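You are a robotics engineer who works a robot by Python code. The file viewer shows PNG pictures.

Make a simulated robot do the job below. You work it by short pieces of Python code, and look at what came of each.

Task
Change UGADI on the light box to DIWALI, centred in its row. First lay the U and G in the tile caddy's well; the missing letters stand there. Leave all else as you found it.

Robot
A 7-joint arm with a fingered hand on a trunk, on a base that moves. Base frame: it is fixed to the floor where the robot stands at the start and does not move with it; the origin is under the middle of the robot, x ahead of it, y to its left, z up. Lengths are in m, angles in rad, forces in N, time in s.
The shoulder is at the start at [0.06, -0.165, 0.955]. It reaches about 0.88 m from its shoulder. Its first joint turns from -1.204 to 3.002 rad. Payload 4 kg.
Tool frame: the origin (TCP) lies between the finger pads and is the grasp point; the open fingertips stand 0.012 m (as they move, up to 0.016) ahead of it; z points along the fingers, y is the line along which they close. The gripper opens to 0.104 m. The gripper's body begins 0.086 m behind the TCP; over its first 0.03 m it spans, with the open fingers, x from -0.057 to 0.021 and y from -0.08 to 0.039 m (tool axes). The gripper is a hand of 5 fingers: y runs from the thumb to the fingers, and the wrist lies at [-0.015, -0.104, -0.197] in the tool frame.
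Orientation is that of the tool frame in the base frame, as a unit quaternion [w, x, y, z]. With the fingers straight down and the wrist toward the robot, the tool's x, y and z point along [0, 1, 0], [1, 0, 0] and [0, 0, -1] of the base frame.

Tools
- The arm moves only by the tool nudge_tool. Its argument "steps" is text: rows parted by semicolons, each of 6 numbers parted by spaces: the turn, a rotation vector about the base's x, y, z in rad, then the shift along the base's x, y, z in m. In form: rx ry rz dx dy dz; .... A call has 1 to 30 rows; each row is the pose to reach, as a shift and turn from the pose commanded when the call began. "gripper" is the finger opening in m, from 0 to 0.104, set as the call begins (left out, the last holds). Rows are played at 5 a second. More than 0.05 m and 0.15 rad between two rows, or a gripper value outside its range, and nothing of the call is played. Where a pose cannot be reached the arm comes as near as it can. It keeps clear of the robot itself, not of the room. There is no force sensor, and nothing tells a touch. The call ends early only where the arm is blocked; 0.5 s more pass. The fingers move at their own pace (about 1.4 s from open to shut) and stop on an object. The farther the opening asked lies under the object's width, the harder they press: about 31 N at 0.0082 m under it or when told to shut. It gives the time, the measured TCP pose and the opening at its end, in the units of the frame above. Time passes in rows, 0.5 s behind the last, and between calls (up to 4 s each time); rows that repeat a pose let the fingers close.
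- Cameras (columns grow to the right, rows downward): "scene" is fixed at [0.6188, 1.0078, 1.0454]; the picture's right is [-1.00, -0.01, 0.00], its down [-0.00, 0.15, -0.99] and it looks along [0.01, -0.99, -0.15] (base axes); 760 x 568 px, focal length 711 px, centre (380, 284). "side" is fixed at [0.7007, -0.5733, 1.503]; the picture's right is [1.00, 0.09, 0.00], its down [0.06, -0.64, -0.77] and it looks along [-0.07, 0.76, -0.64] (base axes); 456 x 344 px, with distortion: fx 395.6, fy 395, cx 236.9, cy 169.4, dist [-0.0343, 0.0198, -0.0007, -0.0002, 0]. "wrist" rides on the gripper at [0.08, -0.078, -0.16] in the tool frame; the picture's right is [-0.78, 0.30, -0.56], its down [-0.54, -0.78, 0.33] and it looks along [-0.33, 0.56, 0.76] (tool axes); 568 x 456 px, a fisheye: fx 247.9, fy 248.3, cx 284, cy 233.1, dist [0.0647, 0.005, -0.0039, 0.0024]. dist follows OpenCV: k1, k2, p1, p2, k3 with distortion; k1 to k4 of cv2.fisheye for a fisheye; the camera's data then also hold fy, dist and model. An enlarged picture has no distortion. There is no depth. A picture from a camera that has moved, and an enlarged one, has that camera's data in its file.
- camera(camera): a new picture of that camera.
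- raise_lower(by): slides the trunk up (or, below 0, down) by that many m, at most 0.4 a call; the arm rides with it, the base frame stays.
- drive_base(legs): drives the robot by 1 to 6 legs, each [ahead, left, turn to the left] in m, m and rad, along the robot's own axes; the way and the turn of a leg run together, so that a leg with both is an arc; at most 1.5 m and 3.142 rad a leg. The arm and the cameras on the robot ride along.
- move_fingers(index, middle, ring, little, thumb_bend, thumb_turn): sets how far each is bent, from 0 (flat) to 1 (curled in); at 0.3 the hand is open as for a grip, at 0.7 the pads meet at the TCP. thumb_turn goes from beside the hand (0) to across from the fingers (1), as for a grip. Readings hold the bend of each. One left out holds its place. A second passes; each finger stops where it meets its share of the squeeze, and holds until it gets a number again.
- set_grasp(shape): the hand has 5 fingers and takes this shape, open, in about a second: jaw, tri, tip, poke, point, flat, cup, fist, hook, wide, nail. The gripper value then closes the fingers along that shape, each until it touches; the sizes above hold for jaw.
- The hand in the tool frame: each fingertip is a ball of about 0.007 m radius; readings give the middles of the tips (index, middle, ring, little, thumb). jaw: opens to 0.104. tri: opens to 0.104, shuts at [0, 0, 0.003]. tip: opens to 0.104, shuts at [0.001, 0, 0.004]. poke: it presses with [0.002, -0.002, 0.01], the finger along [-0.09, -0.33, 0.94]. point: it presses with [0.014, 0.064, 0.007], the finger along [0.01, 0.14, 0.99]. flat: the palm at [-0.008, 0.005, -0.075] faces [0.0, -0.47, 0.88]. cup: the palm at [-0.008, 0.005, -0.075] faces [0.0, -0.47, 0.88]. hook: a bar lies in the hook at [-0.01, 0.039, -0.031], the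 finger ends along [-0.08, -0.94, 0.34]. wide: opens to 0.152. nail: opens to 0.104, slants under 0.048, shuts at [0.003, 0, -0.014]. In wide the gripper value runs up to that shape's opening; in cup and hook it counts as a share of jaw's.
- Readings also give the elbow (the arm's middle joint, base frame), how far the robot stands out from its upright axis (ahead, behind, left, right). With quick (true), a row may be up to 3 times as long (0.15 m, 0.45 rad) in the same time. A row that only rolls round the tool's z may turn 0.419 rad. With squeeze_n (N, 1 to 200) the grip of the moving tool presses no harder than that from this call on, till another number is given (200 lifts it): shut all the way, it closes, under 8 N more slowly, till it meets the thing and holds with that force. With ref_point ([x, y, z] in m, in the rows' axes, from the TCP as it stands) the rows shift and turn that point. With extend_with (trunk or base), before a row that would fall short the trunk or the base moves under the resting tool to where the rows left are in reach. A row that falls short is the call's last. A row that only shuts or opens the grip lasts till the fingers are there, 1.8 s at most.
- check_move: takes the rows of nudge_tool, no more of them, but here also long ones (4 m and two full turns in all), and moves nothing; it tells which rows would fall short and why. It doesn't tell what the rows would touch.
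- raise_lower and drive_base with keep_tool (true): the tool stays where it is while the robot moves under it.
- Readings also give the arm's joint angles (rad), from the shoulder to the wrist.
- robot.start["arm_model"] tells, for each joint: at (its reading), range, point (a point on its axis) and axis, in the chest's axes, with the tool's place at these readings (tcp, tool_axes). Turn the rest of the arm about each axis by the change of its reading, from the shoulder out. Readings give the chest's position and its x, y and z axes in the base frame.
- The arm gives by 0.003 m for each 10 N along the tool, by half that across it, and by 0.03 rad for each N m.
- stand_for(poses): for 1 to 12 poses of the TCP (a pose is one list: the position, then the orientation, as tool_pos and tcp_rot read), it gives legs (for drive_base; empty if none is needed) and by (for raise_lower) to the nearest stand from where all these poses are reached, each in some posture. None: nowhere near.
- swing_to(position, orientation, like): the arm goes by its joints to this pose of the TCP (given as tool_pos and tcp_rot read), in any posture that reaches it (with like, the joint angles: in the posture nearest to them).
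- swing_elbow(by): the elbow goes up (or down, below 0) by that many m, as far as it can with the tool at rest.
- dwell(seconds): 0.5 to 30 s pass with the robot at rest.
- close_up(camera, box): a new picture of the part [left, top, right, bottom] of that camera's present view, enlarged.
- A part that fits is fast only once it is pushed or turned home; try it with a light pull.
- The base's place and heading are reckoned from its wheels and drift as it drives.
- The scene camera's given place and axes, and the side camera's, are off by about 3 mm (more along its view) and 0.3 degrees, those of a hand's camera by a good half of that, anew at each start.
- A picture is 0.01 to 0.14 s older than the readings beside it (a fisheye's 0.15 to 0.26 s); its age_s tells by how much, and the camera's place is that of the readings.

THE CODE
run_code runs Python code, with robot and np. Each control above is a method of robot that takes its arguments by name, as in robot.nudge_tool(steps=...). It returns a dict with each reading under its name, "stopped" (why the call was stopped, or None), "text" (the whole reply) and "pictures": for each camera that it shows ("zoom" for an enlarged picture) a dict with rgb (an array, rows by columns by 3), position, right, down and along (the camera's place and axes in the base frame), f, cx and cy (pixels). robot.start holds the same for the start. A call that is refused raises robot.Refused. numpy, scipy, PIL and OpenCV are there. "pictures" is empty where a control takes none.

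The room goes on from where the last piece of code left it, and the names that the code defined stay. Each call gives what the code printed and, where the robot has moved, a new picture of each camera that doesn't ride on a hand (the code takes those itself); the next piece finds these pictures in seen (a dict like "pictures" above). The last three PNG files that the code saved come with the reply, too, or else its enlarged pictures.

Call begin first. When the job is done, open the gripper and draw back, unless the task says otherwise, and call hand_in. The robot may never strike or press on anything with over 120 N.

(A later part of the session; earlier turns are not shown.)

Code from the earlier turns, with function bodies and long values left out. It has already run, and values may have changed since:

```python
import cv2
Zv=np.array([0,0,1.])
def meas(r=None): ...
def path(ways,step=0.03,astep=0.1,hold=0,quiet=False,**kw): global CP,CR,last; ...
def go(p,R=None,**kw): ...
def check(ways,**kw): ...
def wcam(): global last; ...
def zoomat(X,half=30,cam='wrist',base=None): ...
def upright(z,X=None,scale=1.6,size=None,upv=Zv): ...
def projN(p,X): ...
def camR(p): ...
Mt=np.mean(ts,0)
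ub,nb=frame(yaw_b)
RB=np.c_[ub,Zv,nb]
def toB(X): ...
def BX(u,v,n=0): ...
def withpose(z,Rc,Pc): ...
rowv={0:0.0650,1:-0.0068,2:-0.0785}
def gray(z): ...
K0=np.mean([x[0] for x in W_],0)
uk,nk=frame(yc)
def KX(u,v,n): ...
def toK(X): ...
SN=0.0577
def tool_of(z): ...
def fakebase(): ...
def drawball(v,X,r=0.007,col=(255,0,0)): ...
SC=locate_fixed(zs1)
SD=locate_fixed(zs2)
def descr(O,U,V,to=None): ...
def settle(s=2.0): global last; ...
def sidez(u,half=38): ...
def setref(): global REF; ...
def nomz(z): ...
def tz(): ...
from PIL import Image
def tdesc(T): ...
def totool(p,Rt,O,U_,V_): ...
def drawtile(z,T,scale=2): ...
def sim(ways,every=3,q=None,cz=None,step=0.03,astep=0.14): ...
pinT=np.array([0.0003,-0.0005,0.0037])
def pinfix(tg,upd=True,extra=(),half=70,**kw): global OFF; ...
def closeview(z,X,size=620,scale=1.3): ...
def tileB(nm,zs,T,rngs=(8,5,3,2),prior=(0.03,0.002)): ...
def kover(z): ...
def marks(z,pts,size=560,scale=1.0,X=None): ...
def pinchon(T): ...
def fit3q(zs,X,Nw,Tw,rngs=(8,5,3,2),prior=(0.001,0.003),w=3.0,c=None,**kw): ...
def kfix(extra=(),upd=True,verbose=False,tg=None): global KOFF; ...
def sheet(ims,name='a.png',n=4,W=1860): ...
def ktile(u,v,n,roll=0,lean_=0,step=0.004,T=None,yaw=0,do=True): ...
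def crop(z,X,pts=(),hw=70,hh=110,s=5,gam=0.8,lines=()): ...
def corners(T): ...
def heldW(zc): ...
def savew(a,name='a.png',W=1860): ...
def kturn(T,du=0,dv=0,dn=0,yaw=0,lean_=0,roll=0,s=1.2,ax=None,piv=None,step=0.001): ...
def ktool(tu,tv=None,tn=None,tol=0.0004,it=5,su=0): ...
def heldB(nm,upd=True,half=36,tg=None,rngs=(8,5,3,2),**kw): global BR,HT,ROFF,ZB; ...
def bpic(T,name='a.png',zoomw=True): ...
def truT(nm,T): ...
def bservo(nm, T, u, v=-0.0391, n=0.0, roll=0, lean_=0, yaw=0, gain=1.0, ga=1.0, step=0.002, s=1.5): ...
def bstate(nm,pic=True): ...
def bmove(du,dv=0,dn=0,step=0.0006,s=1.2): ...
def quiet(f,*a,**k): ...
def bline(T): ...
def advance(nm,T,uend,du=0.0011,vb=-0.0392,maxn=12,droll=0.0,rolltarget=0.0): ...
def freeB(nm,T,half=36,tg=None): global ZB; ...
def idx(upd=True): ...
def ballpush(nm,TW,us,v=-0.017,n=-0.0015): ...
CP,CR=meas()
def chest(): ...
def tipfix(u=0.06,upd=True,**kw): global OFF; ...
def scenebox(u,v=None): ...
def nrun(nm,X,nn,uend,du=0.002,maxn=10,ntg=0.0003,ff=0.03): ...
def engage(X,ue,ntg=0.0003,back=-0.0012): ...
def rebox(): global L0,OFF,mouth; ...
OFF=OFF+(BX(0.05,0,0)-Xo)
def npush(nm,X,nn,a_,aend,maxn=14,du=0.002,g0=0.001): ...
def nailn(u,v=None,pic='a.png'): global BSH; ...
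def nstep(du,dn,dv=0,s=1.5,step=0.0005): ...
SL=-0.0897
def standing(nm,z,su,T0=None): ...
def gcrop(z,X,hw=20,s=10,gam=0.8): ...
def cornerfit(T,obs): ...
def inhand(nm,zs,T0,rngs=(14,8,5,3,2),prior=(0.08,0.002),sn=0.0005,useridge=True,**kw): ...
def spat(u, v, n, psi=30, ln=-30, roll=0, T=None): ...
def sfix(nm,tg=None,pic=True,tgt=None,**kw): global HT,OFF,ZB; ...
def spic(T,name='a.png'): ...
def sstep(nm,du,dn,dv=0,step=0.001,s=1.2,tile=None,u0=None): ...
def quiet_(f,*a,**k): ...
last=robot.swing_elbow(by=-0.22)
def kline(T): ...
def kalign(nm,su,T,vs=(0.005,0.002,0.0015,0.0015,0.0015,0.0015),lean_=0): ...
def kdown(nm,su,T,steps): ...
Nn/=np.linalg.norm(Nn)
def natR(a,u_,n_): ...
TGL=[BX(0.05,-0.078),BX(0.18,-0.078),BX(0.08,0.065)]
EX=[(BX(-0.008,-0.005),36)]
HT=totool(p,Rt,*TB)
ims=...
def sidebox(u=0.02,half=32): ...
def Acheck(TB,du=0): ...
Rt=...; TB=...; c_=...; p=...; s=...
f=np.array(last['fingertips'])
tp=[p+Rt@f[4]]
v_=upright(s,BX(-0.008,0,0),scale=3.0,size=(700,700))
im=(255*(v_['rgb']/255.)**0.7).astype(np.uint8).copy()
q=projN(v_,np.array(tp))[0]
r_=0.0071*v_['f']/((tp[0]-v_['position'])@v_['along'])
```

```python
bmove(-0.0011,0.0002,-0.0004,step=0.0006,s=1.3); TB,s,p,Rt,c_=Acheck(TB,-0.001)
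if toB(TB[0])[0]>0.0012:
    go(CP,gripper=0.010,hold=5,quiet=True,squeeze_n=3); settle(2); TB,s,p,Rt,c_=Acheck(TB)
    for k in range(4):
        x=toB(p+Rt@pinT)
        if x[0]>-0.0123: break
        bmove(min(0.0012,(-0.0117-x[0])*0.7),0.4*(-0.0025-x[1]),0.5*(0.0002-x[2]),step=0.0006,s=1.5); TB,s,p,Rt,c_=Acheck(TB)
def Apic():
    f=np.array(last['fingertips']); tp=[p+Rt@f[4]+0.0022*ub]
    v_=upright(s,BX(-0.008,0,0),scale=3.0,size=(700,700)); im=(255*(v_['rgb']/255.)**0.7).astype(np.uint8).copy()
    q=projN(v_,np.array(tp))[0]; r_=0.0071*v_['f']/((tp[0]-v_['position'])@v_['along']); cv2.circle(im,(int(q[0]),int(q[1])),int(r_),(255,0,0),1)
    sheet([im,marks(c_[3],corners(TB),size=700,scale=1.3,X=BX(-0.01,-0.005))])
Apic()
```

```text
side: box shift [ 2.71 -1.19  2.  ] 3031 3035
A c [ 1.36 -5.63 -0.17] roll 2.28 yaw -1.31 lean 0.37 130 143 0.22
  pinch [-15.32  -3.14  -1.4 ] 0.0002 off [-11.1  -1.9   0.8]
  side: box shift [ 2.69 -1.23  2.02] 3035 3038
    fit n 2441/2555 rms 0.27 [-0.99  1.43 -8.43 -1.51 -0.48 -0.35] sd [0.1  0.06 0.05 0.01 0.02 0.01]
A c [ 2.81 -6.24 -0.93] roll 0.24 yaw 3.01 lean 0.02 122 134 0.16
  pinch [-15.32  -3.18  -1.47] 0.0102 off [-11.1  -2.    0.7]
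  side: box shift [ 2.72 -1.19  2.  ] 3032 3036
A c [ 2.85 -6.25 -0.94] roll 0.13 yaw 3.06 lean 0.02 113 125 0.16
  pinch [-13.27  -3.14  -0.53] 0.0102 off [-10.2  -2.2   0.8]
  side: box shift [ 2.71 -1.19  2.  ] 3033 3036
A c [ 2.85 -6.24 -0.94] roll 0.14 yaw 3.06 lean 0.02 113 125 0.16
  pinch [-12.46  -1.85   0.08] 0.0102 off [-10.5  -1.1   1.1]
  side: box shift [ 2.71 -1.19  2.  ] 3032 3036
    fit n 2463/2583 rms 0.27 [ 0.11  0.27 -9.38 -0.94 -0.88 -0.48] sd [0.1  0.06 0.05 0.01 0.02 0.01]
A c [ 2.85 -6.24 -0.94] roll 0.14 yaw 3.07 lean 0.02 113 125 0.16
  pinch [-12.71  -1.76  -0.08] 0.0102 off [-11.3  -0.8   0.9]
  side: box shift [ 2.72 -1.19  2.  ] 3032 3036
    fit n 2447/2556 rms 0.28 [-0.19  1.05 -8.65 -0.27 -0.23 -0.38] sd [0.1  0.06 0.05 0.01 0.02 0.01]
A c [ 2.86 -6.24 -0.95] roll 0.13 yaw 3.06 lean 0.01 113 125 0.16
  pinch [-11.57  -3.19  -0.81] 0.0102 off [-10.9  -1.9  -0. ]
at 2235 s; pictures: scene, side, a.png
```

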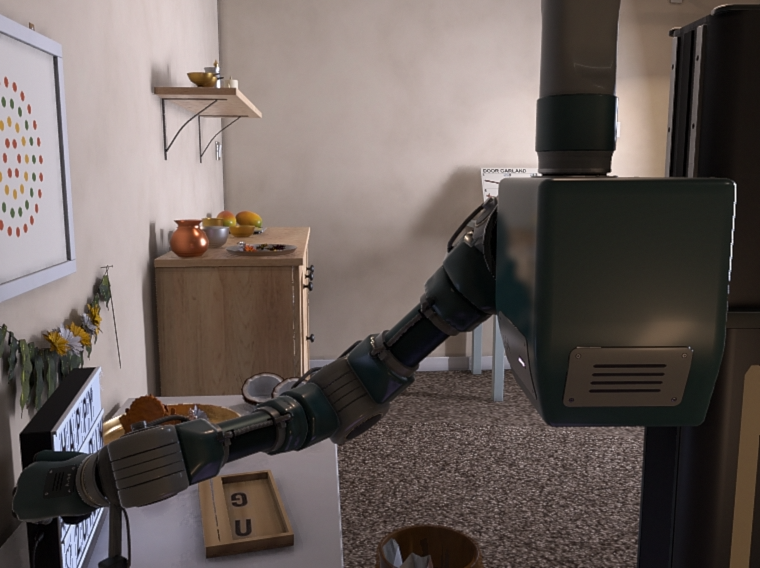

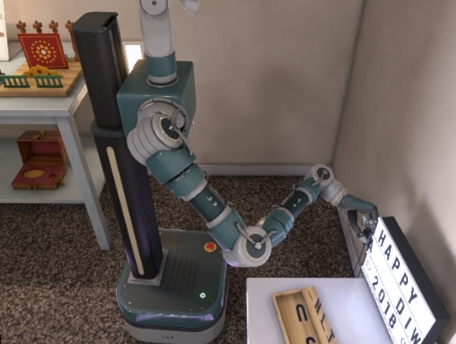

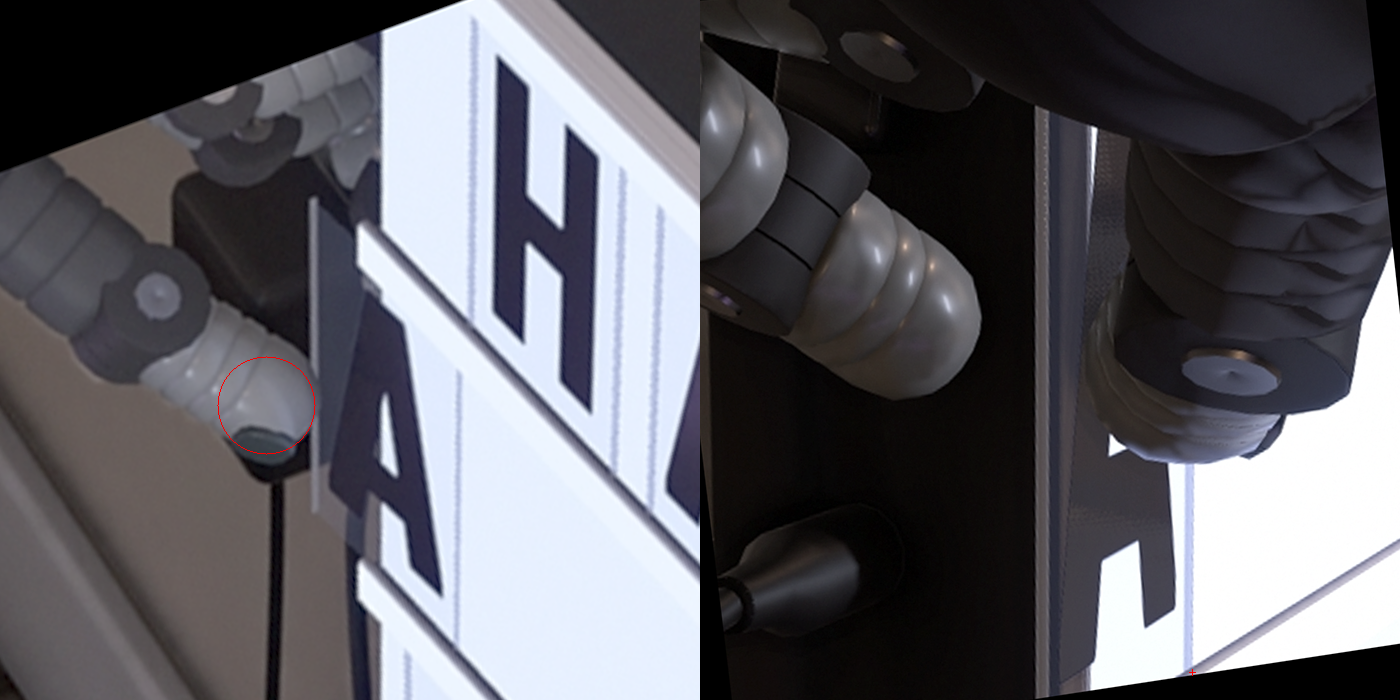

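```python
go(CP,gripper=0.0,hold=8,quiet=True,squeeze_n=3); settle(1.5); print(last['finger_gap'],last['fingertips'][0],last['fingertips'][4])
TB,s,p,Rt,c_=Acheck(TB); Apic(); Image.open('a.png').save('b.png')
g0=toB(TB[0])[0]-toB(p+Rt@pinT)[0]; okk=last['finger_gap']<0.002
for du in (0.002,0.004):
    if not okk: break
    bmove(-du,0.0003,0.0003,step=0.001,s=1.3); TB,s,p,Rt,c_=Acheck(TB,-du); g=toB(TB[0])[0]-toB(p+Rt@pinT)[0]; print('  rel',round(g*1e3,2),round(g0*1e3,2))
    okk=abs(g-g0)<0.0012
Apic()
```

```text
0.0002 [0.0011, 0.0048, 0.0039] [0.0004, -0.0081, 0.0022]
  side: box shift [ 2.72 -1.19  2.  ] 3032 3036
A c [ 3.36 -6.04 -0.22] roll 0.76 yaw 0.55 lean 0.04 147 150 0.14
  pinch [-11.61  -3.12  -0.84] 0.0002 off [-10.9  -1.9  -0. ]
  side: box shift [ 2.71 -1.19  2.04] 3032 3036
A c [ 1.28 -5.83  0.09] roll 1.16 yaw -3.26 lean 0.05 137 144 0.2
  pinch [-13.35  -2.31   0.39] 0.0002 off [-10.7  -1.4   0.9]
  rel 14.63 14.97
  side: box shift [ 2.6  -1.24  2.62] 3032 3036
    fit n 2513/2696 rms 0.27 [ 0.6  -0.93 -9.81  0.18  1.25  0.78] sd [0.09 0.06 0.04 0.01 0.02 0.01]
A c [-2.25 -5.79  0.43] roll -0.91 yaw -3.30 lean -0.44 107 109 0.14
  pinch [-16.34  -1.18   0.72] 0.0002 off [-9.7 -0.5  0.9]
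  rel 14.09 14.97
at 2244 s; pictures: scene, side, b.png, a.png
```

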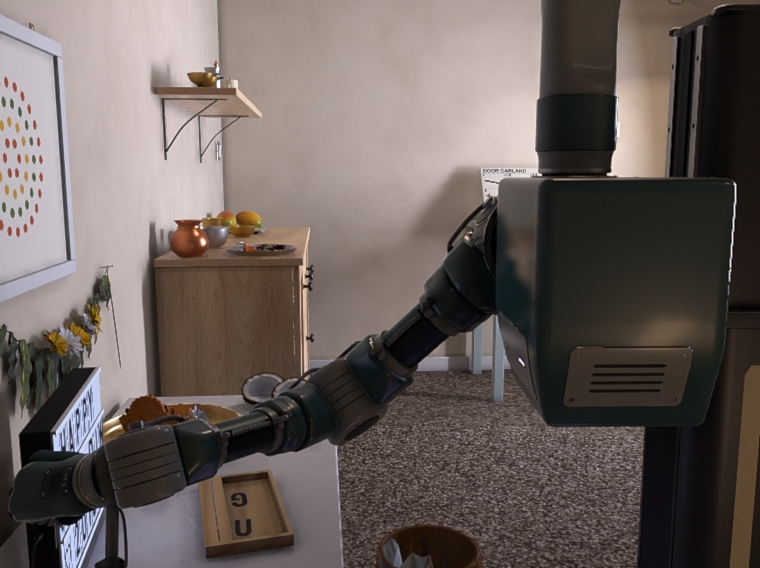

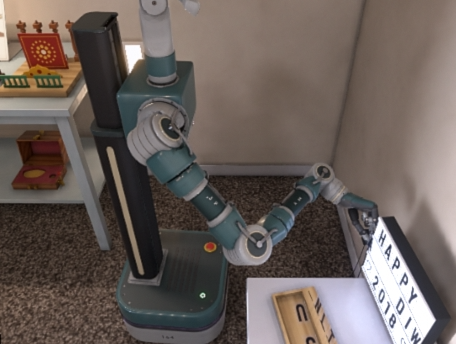

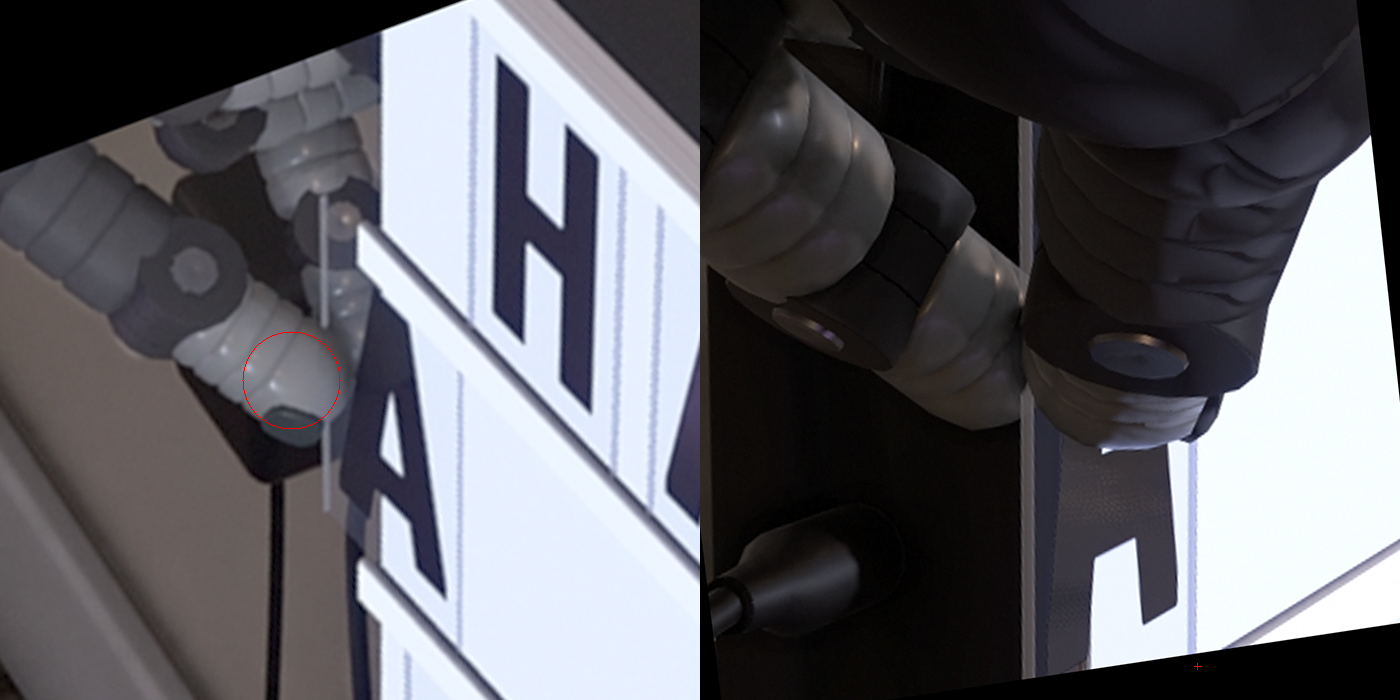

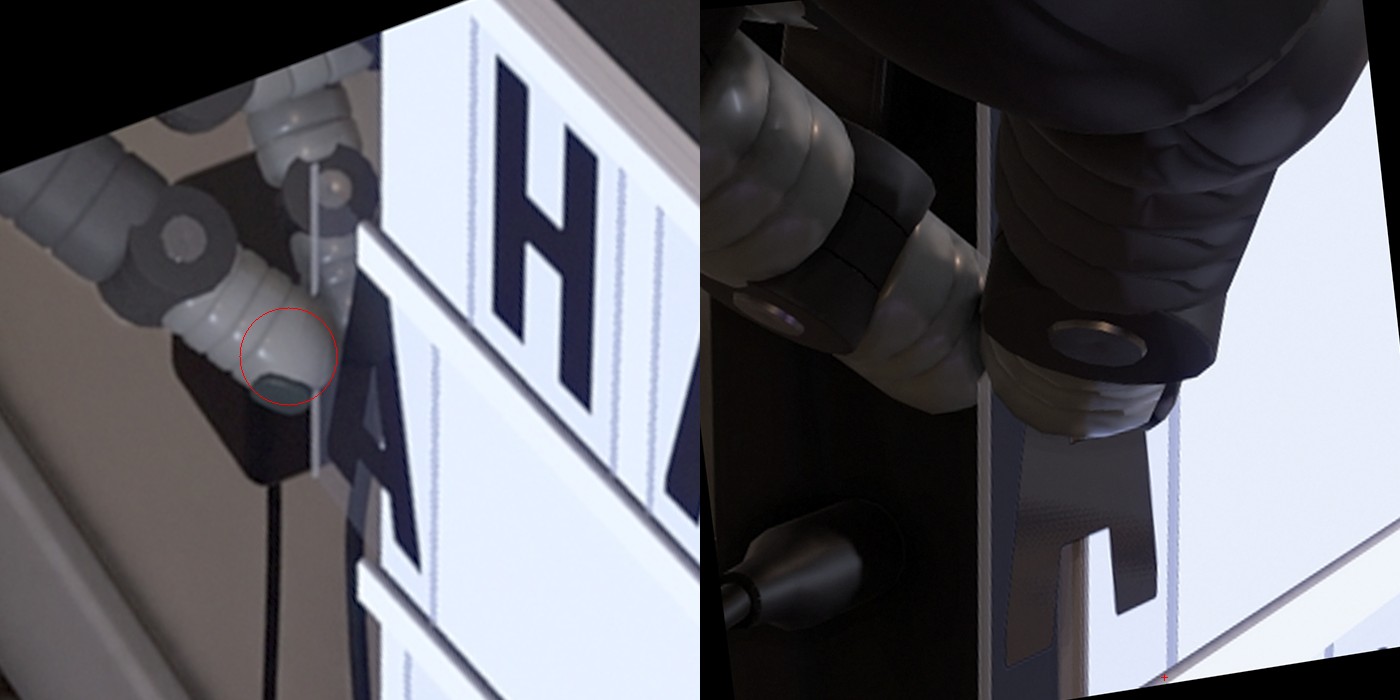

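```python
HA=totool(p+0.0022*ub,Rt,*TB)
bmove(-0.001,-0.0005,-0.0011,step=0.0006,s=1.0)
for du in (0.004,0.005,0.005):
    bmove(-du,0,0,step=0.001,s=1.3); TB,s,p,Rt,c_=Acheck(TB,-du-(0.001 if du==0.004 else 0)); print('  rel',round((toB(TB[0])[0]-toB(p+Rt@pinT)[0])*1e3,2))
Apic(); Image.open('a.png').save('b.png')
bmove(-0.012,0,0,step=0.002,s=1.5); p,Rt,c_=pinfix(TGL,half=45,extra=[(BX(-0.03,-0.005),40)])
s=withpose(zoomat(BX(-0.03,0,0),half=25,cam='side'),*SD)
sheet([closeview(s,BX(-0.03,0,0),size=700,scale=2.2),closeview(c_[3],BX(-0.03,-0.005),size=700,scale=1.2)])
```

```text
side: box shift [ 2.63 -1.2   2.6 ] 3029 3033
    fit n 2589/2736 rms 0.25 [ -0.83   0.05 -10.03   0.16  -0.72   0.84] sd [0.09 0.06 0.04 0.01 0.02 0.01]
A c [-7.67 -5.46  0.04] roll -3.48 yaw 1.77 lean -0.48 71 101 0.37
  pinch [-21.86  -2.31  -0.01] 0.0002 off [-10.2  -1.2   1.3]
  rel 14.19
  side: box shift [ 2.63 -1.2   2.6 ] 3028 3033
A c [-12.65   0.06   1.69] roll 0.97 yaw 1.07 lean 8.61 61 67 0.25
  pinch [-27.27  -2.09  -0.37] 0.0002 off [-10.6  -0.9   0.9]
  rel 14.62
  side: box shift [ 2.63 -1.2   2.6 ] 3028 3033
    fit n 2692/2833 rms 0.26 [ -1.86   0.08 -10.48   0.11   0.31   1.01] sd [0.08 0.06 0.04 0.01 0.02 0.01]
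A c [-18.05   0.07   1.99] roll 9.37 yaw 1.89 lean 9.84 17 17 0.21
  pinch [-32.56  -2.01   0.04] 0.0002 off [-10.9  -0.9   1.3]
  rel 14.51
fit n 2661/2870 rms 0.27 [-0.32 -0.22 -9.66  0.36 -0.72  0.29] sd [0.08 0.06 0.04 0.01 0.02 0.01]
pinch [-43.93  -1.19  -1.12] off [-10.2  -0.    0.2] index [-44.8  -2.    4.4] thumb [-43.5  -2.3  -8.7] rot [-6. 14.  1.]
at 2257 s; pictures: scene, side, b.png, a.png
```

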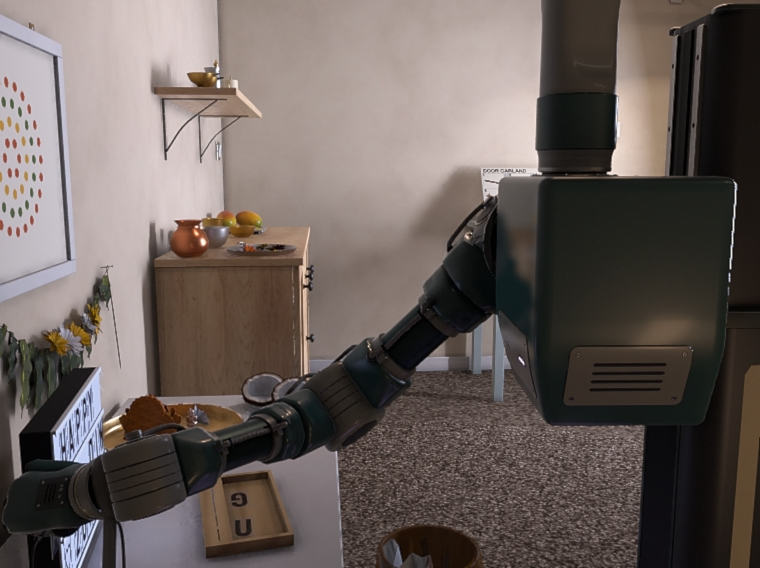

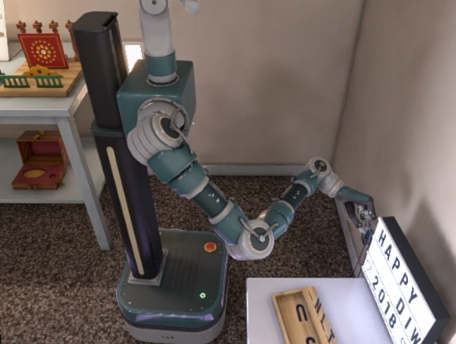

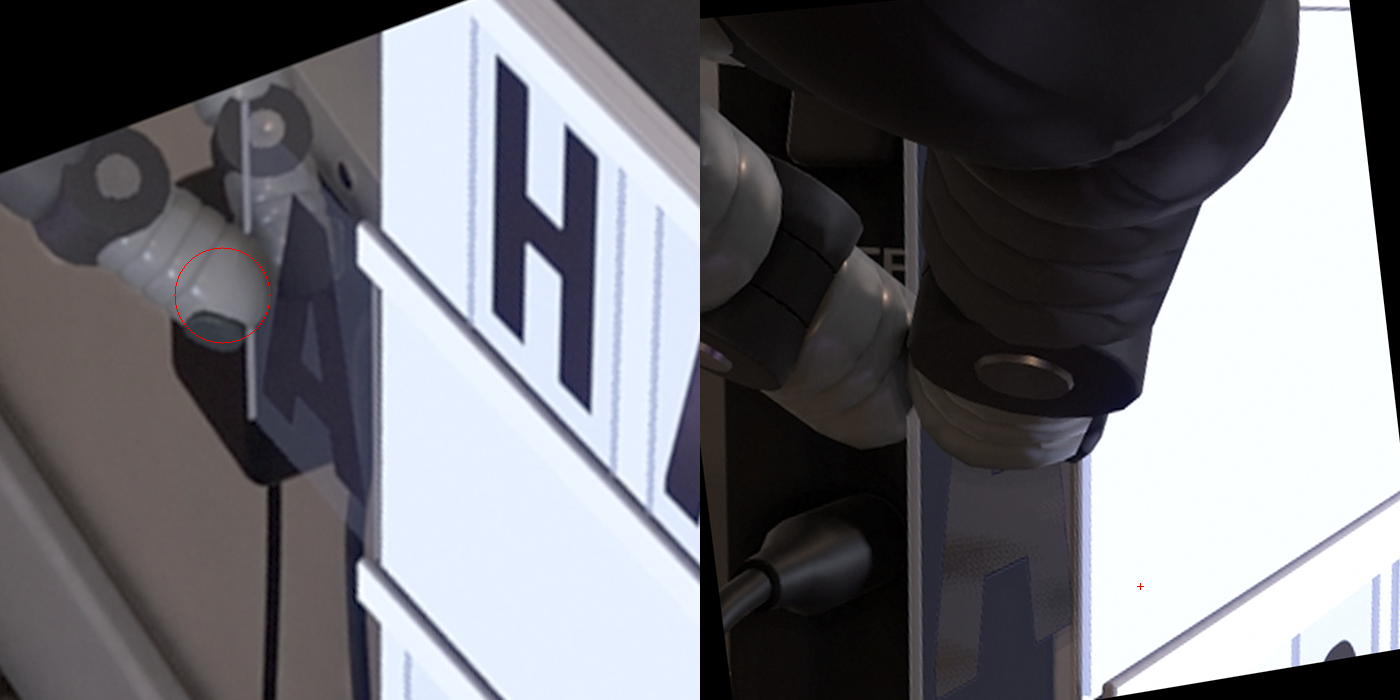

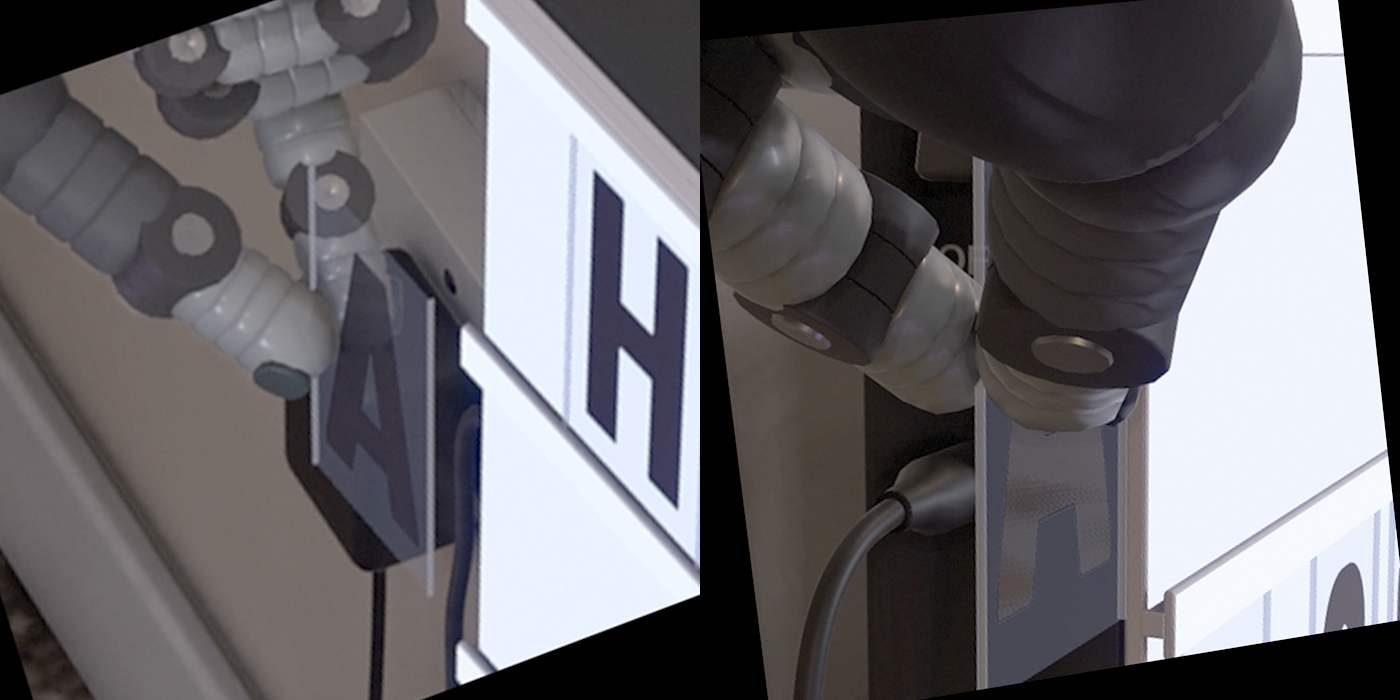

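```python
HT=HA
go(CP-0.06*nb+0.02*Zv,step=0.008,quiet=True)
KR=np.eye(3); HB=np.zeros(3); KOFF=np.array([0.002,0.006,0.0])
Ut=HA[1]-Nn*(HA[1]@Nn); Ut/=np.linalg.norm(Ut); HT=(HA[0],Ut,np.cross(Ut,Nn)); print(tdesc(HT))
ways=[(BX(0.03,0.06,-0.10)-OFF,CR),ktile(SL,0.06,SN,do=False)]; sim(ways+[ktile(SL,-0.013,SN,do=False)],every=2); print(check(ways+[ktile(SL,-0.013,SN,do=False)]))
p_,R_=ktile(SL,-0.013,SN,do=False)
for nm,x in [('cam',Mt),('wrist',[-0.015,-0.104,-0.197]),('palm',[0.024,0,-0.1]),('thenar',[0.024,-0.07,-0.1])]: print(nm,(toK(p_+KOFF+R_@np.array(x))*1e3).round(0))
path(ways,step=0.012,astep=0.05); settle(2)
w=wcam(); s=withpose(zoomat(KX(SL,0.06,SN),half=64,cam='scene'),*SC); s2=withpose(zoomat(KX(SL,0.06,SN),half=38,cam='side'),*SD)
z=nomz(zoomat(meas()[0]+meas()[1]@HT[0],half=50,base=fakebase()))
sheet([drawtile(z,HT,1),w['rgb'],s['rgb'],s2['rgb']],n=2)
```

```text
O [-3.52 -1.88 15.79]  U [-0.606 -0.022  0.795] V [-0.787  0.158 -0.596]
0 [ 0.66  0.45 -1.08  1.86 -0.4  -1.73  0.42] el [0.65 0.02 0.72] wr [0.79 0.3  0.77]
2 [ 0.64  0.57 -1.03  1.99 -0.34 -1.73  0.4 ] el [ 0.63 -0.02  0.74] wr [0.78 0.26 0.79]
4 [ 0.56  0.71 -1.01  2.1  -0.33 -1.68  0.43] el [ 0.6  -0.06  0.75] wr [0.75 0.22 0.78]
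6 [ 0.43  0.86 -1.04  2.18 -0.39 -1.6   0.53] el [ 0.56 -0.1   0.76] wr [0.71 0.19 0.75]
8 [ 0.35  0.91 -1.08  2.15 -0.47 -1.52  0.63] el [ 0.53 -0.11  0.76] wr [0.69 0.17 0.72]
10 [ 0.31  0.87 -1.12  2.02 -0.55 -1.45  0.72] el [ 0.53 -0.1   0.75] wr [0.69 0.17 0.67]
every row is in reach
fingertips at the last pose, as now bent (base frame): [[0.855, 0.065, 0.55], [0.829, 0.098, 0.591], [0.824, 0.091, 0.608], [0.823, 0.089, 0.622], [0.843, 0.061, 0.551]]
cam [-278.   47.  -27.]
wrist [-250.  140.  -68.]
palm [-198.   68.   50.]
thenar [-197.   57.  -20.]
at [0.8489 0.0667 0.6256] err mm [-0.1  1.7 -1.1] rot [ 0.005  0.001 -0.   ] gap 0.0002 q [0.374, 0.925, -1.063, 2.206, -0.428, -1.553, 0.597] chest z 0.9694
at 2265 s; pictures: scene, side, a.png
```

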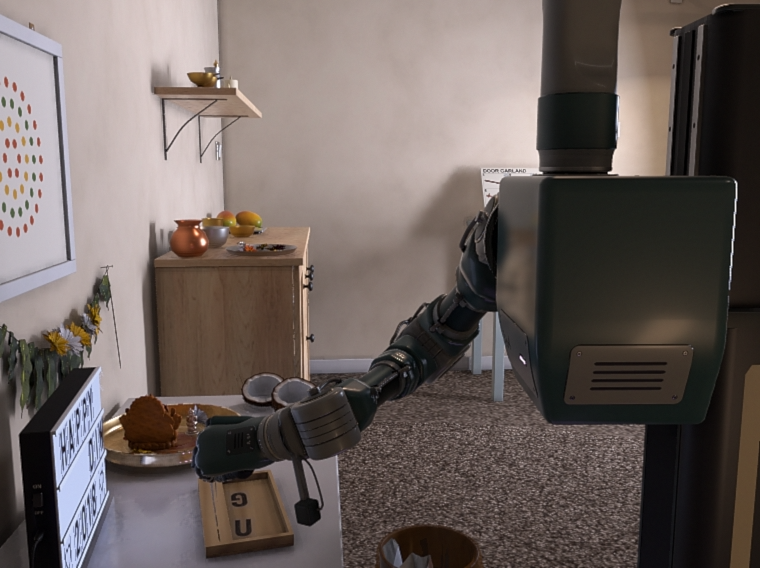

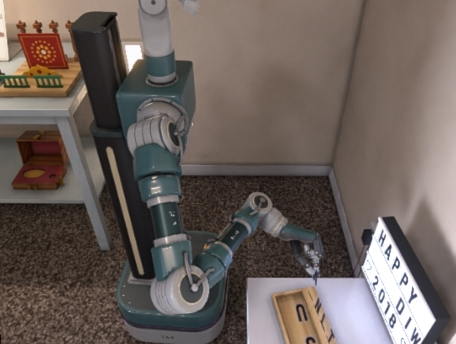

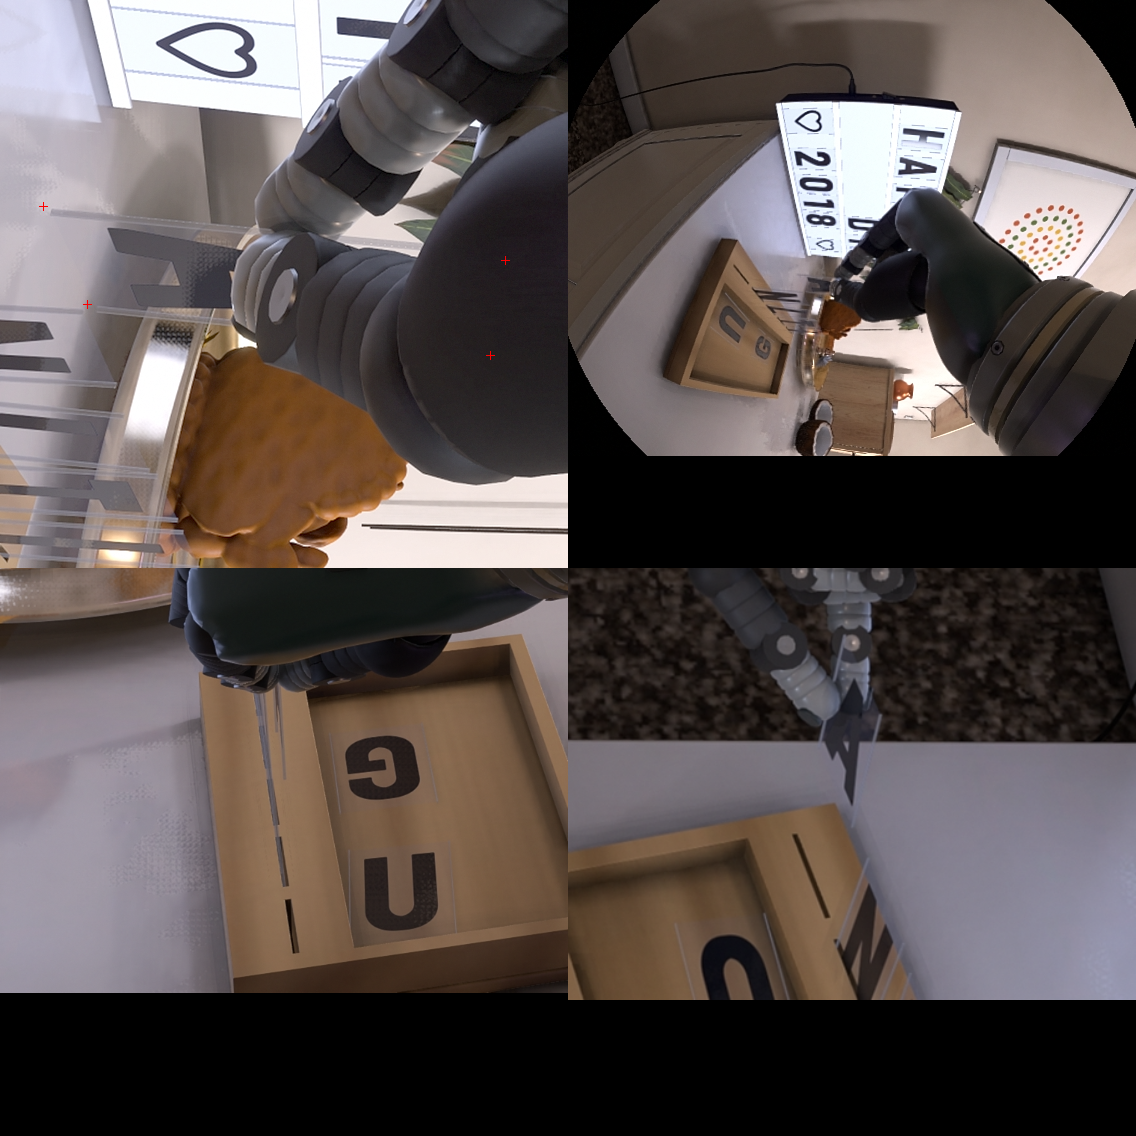

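```python
TGKL=[(KX(-0.085,0.0,0.04),40),(KX(-0.09,0,-0.02),55),(KX(0.04,0,0.0),45)]
p,Rt,zc=kfix(tg=TGKL,verbose=True); ims=[kover(z) for z in zc]
ktile(SL,0.02,SN,step=0.006); settle(2)
pm,Rm=meas(); p,Rt,zc=kfix(tg=TGKL,verbose=True,extra=[(pm+KOFF+Rm@HT[0],56)]); ZK=zc
s=withpose(zoomat(KX(SL,0.03,SN),half=64,cam='scene'),*SC); s['cx']-=1.5; s['cy']+=0.75; s2=withpose(zoomat(KX(SL,0.03,SN),half=38,cam='side'),*SD)
Tw=heldW(ZK); print(descr(*Tw,toK)); cs=corners(Tw)
sl=[KX(SL+a,0,SN+b) for a in (-0.018,0.018) for b in (-0.001,0.001)]
sheet(ims+[kover(z) for z in zc[1:]]+[drawtile(zc[0],HT,1),crop(s,KX(SL,0.03,SN),[cs,sl],hw=170,hh=170,s=2),crop(s2,KX(SL,0.035,SN),[cs,sl],hw=100,hh=100,s=3)],n=3)
```

```text
kfit 232 285 0.39 coarse [ 1.5 -3.2  0. ] x [-4.24 -1.93 -4.34  0.52 -2.25  0.92] sd [0.48 0.84 0.48 0.06 0.11 0.05]
tool K [-108.55   99.27   57.89] rot [8.3 7.  4.2] n 232 285 0.39 KOFF [ 0.5  9.9 -0.7]
kfit 459 461 0.2 coarse [-2.1 -0.1 -0. ] x [ 1.15  0.41 -1.23 -0.11  0.51  0.15] sd [0.27 0.53 0.25 0.03 0.08 0.02]
tool K [-102.2    60.34   59.63] rot [3.5 4.8 1.6] n 459 461 0.2 KOFF [ 2.6  8.2 -0.3]
c [-87.5   53.34  59.16] roll -0.27 yaw 0.09 lean 0.21
at 2269 s; pictures: scene, side, a.png
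```

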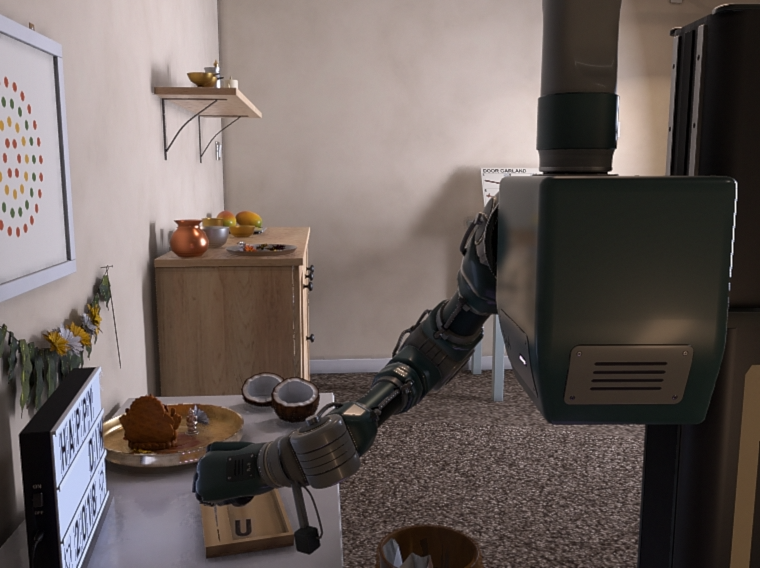

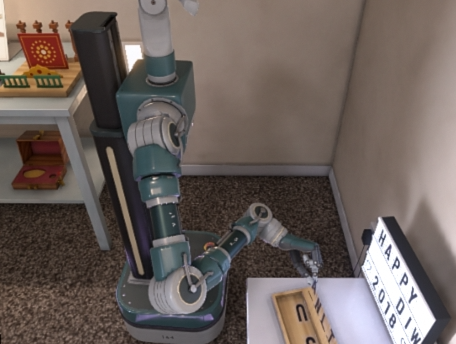

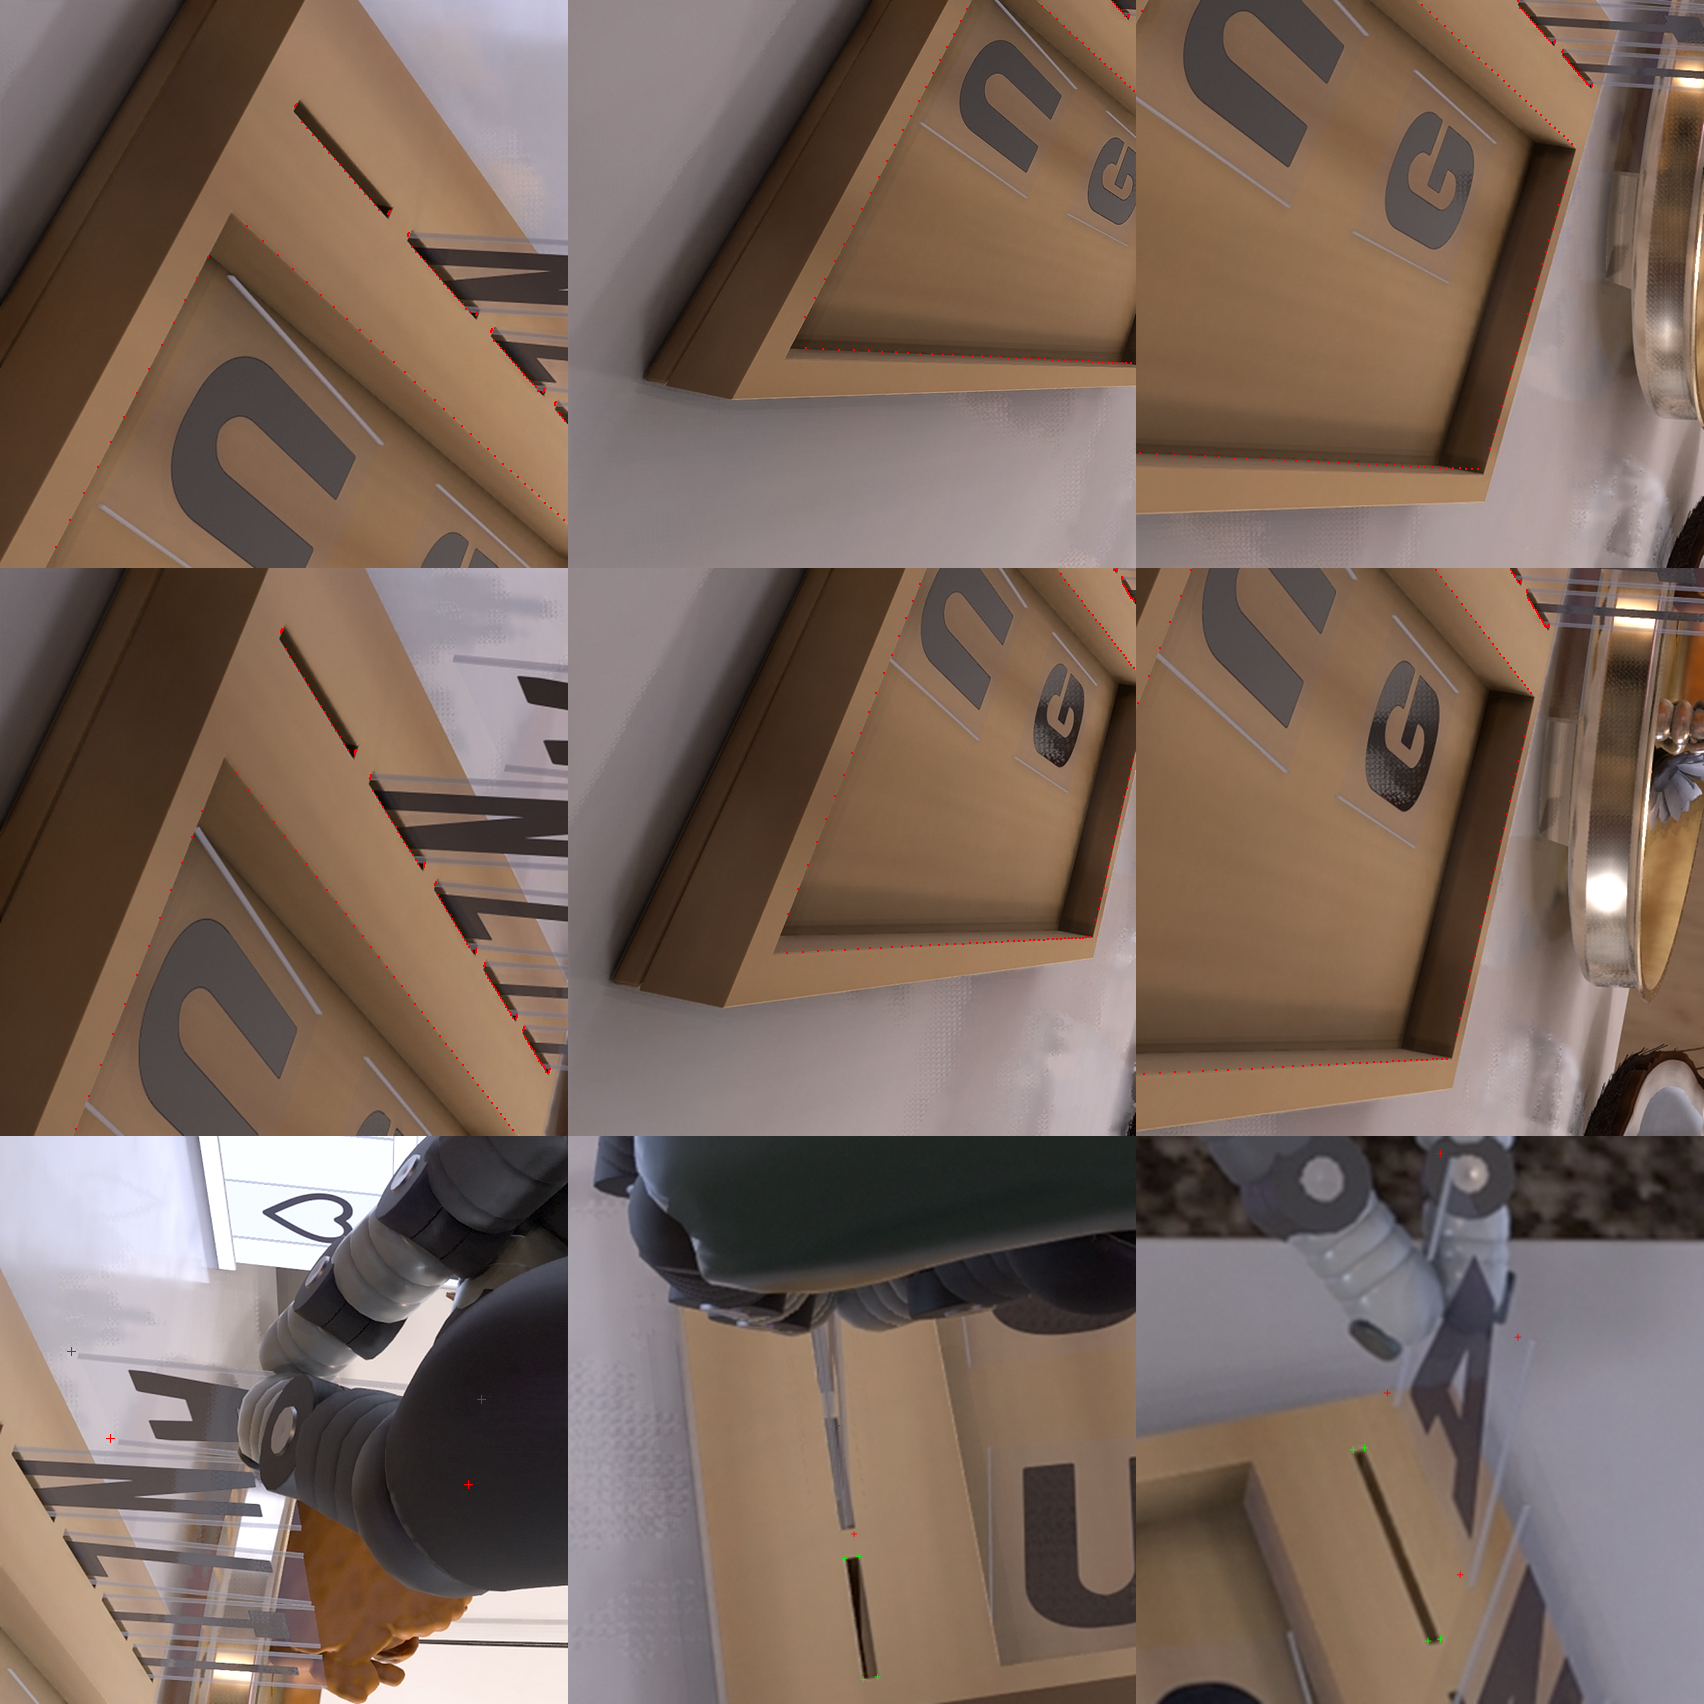

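```python
sh_=0.003*uk+0.0008*nk+0.0005*Zv; zw=ZK[0]
A_=[gcrop(zw,cs[0]+sh_),gcrop(zw,cs[2]+sh_),gcrop(s,cs[0]+sh_),gcrop(s2,sl[0]+0.001*nk)]; B_=[gcrop(s2,c+sh_) for c in cs]
savew(np.vstack([np.hstack([a[0] for a in A_]),np.hstack([a[0] for a in B_])])); print(projN(s2,np.array(sl)))
```

```text
[[191.3194 177.3905]
 [195.356  176.6371]
 [217.8197 244.8252]
 [221.9495 244.0335]]
at 2269 s; pictures: a.png
```

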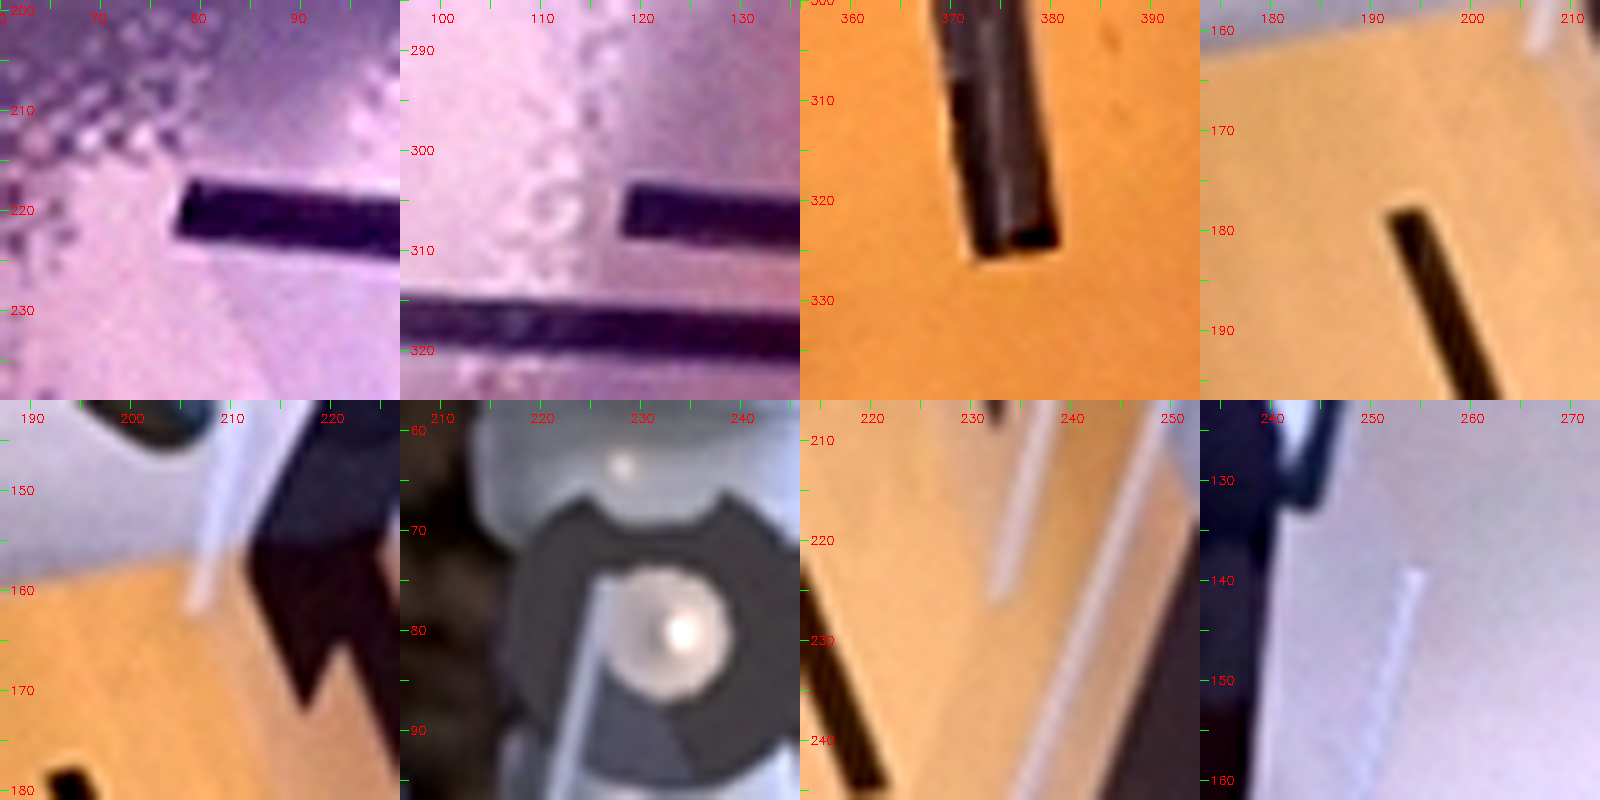

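```python
s2['cy']+=0.95
TAt=cornerfit(Tw,[(zw,[0,2],[(78.2,219.9),(118.5,306.0)]),(s,[0],[(377.7,322.6)]),(s2,[0,1,2,3],[(206.7,162.8),(226.7,74.5),(232.9,226.3),(254.5,138.7)])])
print(descr(*TAt,toK)); HT=totool(*tool_of(zw),*TAt); print(tdesc(HT)); pinchon(HT)
Hf,inf=inhand('A',[zw],HT,rngs=(5,3,2),useridge=False); print(tdesc(Hf),inf['n'],inf['of'])
def kcheckA(nm='A',su=SL,upd=True):
    global ZK,KR
    pm,Rm=meas(); p,Rt,zc=kfix(tg=TGKL,extra=[(pm+KOFF+Rm@(HT[0]-0.033*HT[2]),30)]); ZK=zc; KR=Rt@CR.T
    T=heldW(ZK); cs=corners(T)
    s=withpose(zoomat(KX(su,0.03,SN),half=64,cam='scene'),*SC); s['cx']-=1.5; s['cy']+=0.75; s2=withpose(zoomat(KX(su,0.03,SN),half=38,cam='side'),*SD); s2['cy']+=0.95
    v_=upright(zc[0],KX(su,0.003,SN),scale=1.6,size=(640,640)); a=(255*(v_['rgb']/255.)**0.8).astype(np.uint8).copy()
    for q in projN(v_,np.array(cs)): cv2.drawMarker(a,(int(round(q[0])),int(round(q[1]))),(255,0,0),cv2.MARKER_CROSS,7,1)
    savew(np.hstack([a,crop(s,KX(su,0.003,SN),[cs],hw=35,hh=64,s=5),crop(s2,KX(su,0.012,SN),[cs],hw=53,hh=64,s=5)])); print(kline(T)); return T
T=TAt; cs=np.array([toK(c) for c in corners(T)[::2]]); e=np.array([SL,0.006,SN])-cs.mean(0); uu=toK(K0+T[1]); vv=toK(K0+T[2])
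kturn(T,*e,yaw=-np.degrees(uu[2]),roll=-np.degrees(uu[1]),lean_=-np.degrees(vv[2]),step=0.003,s=1.5); T=kcheckA()
```

```text
res [-0.6  0.2  0.3  0.1 -0.6 -0.3 -0.3 -0.5  0.   0.5 -0.2 -0.5  0.1  0.1]
c [-85.68  53.97  60.34] roll 0.99 yaw 0.30 lean 1.28
O [-5.   -0.66 16.99]  U [-0.623 -0.015  0.782] V [-0.771  0.177 -0.611]
  contacts on tile [array([-14.2,   4.7,   5. ]), array([-14.2,   3.7,  -7.6])]
O [-5.57 -0.14 18.42]  U [-0.621 -0.018  0.783] V [-0.773  0.179 -0.609] 76 82
tool K [-106.39   44.85   56.43] rot [ 1.6  6.5 -1.1] n 465 471 0.17 KOFF [ 2.   8.3 -1. ]
corners [-106.92    5.2    57.11] [-72.92   5.25  57.01] lean 0.13 | hand [-5.  -0.7 17. ]
at 2272 s; pictures: scene, side, a.png
```

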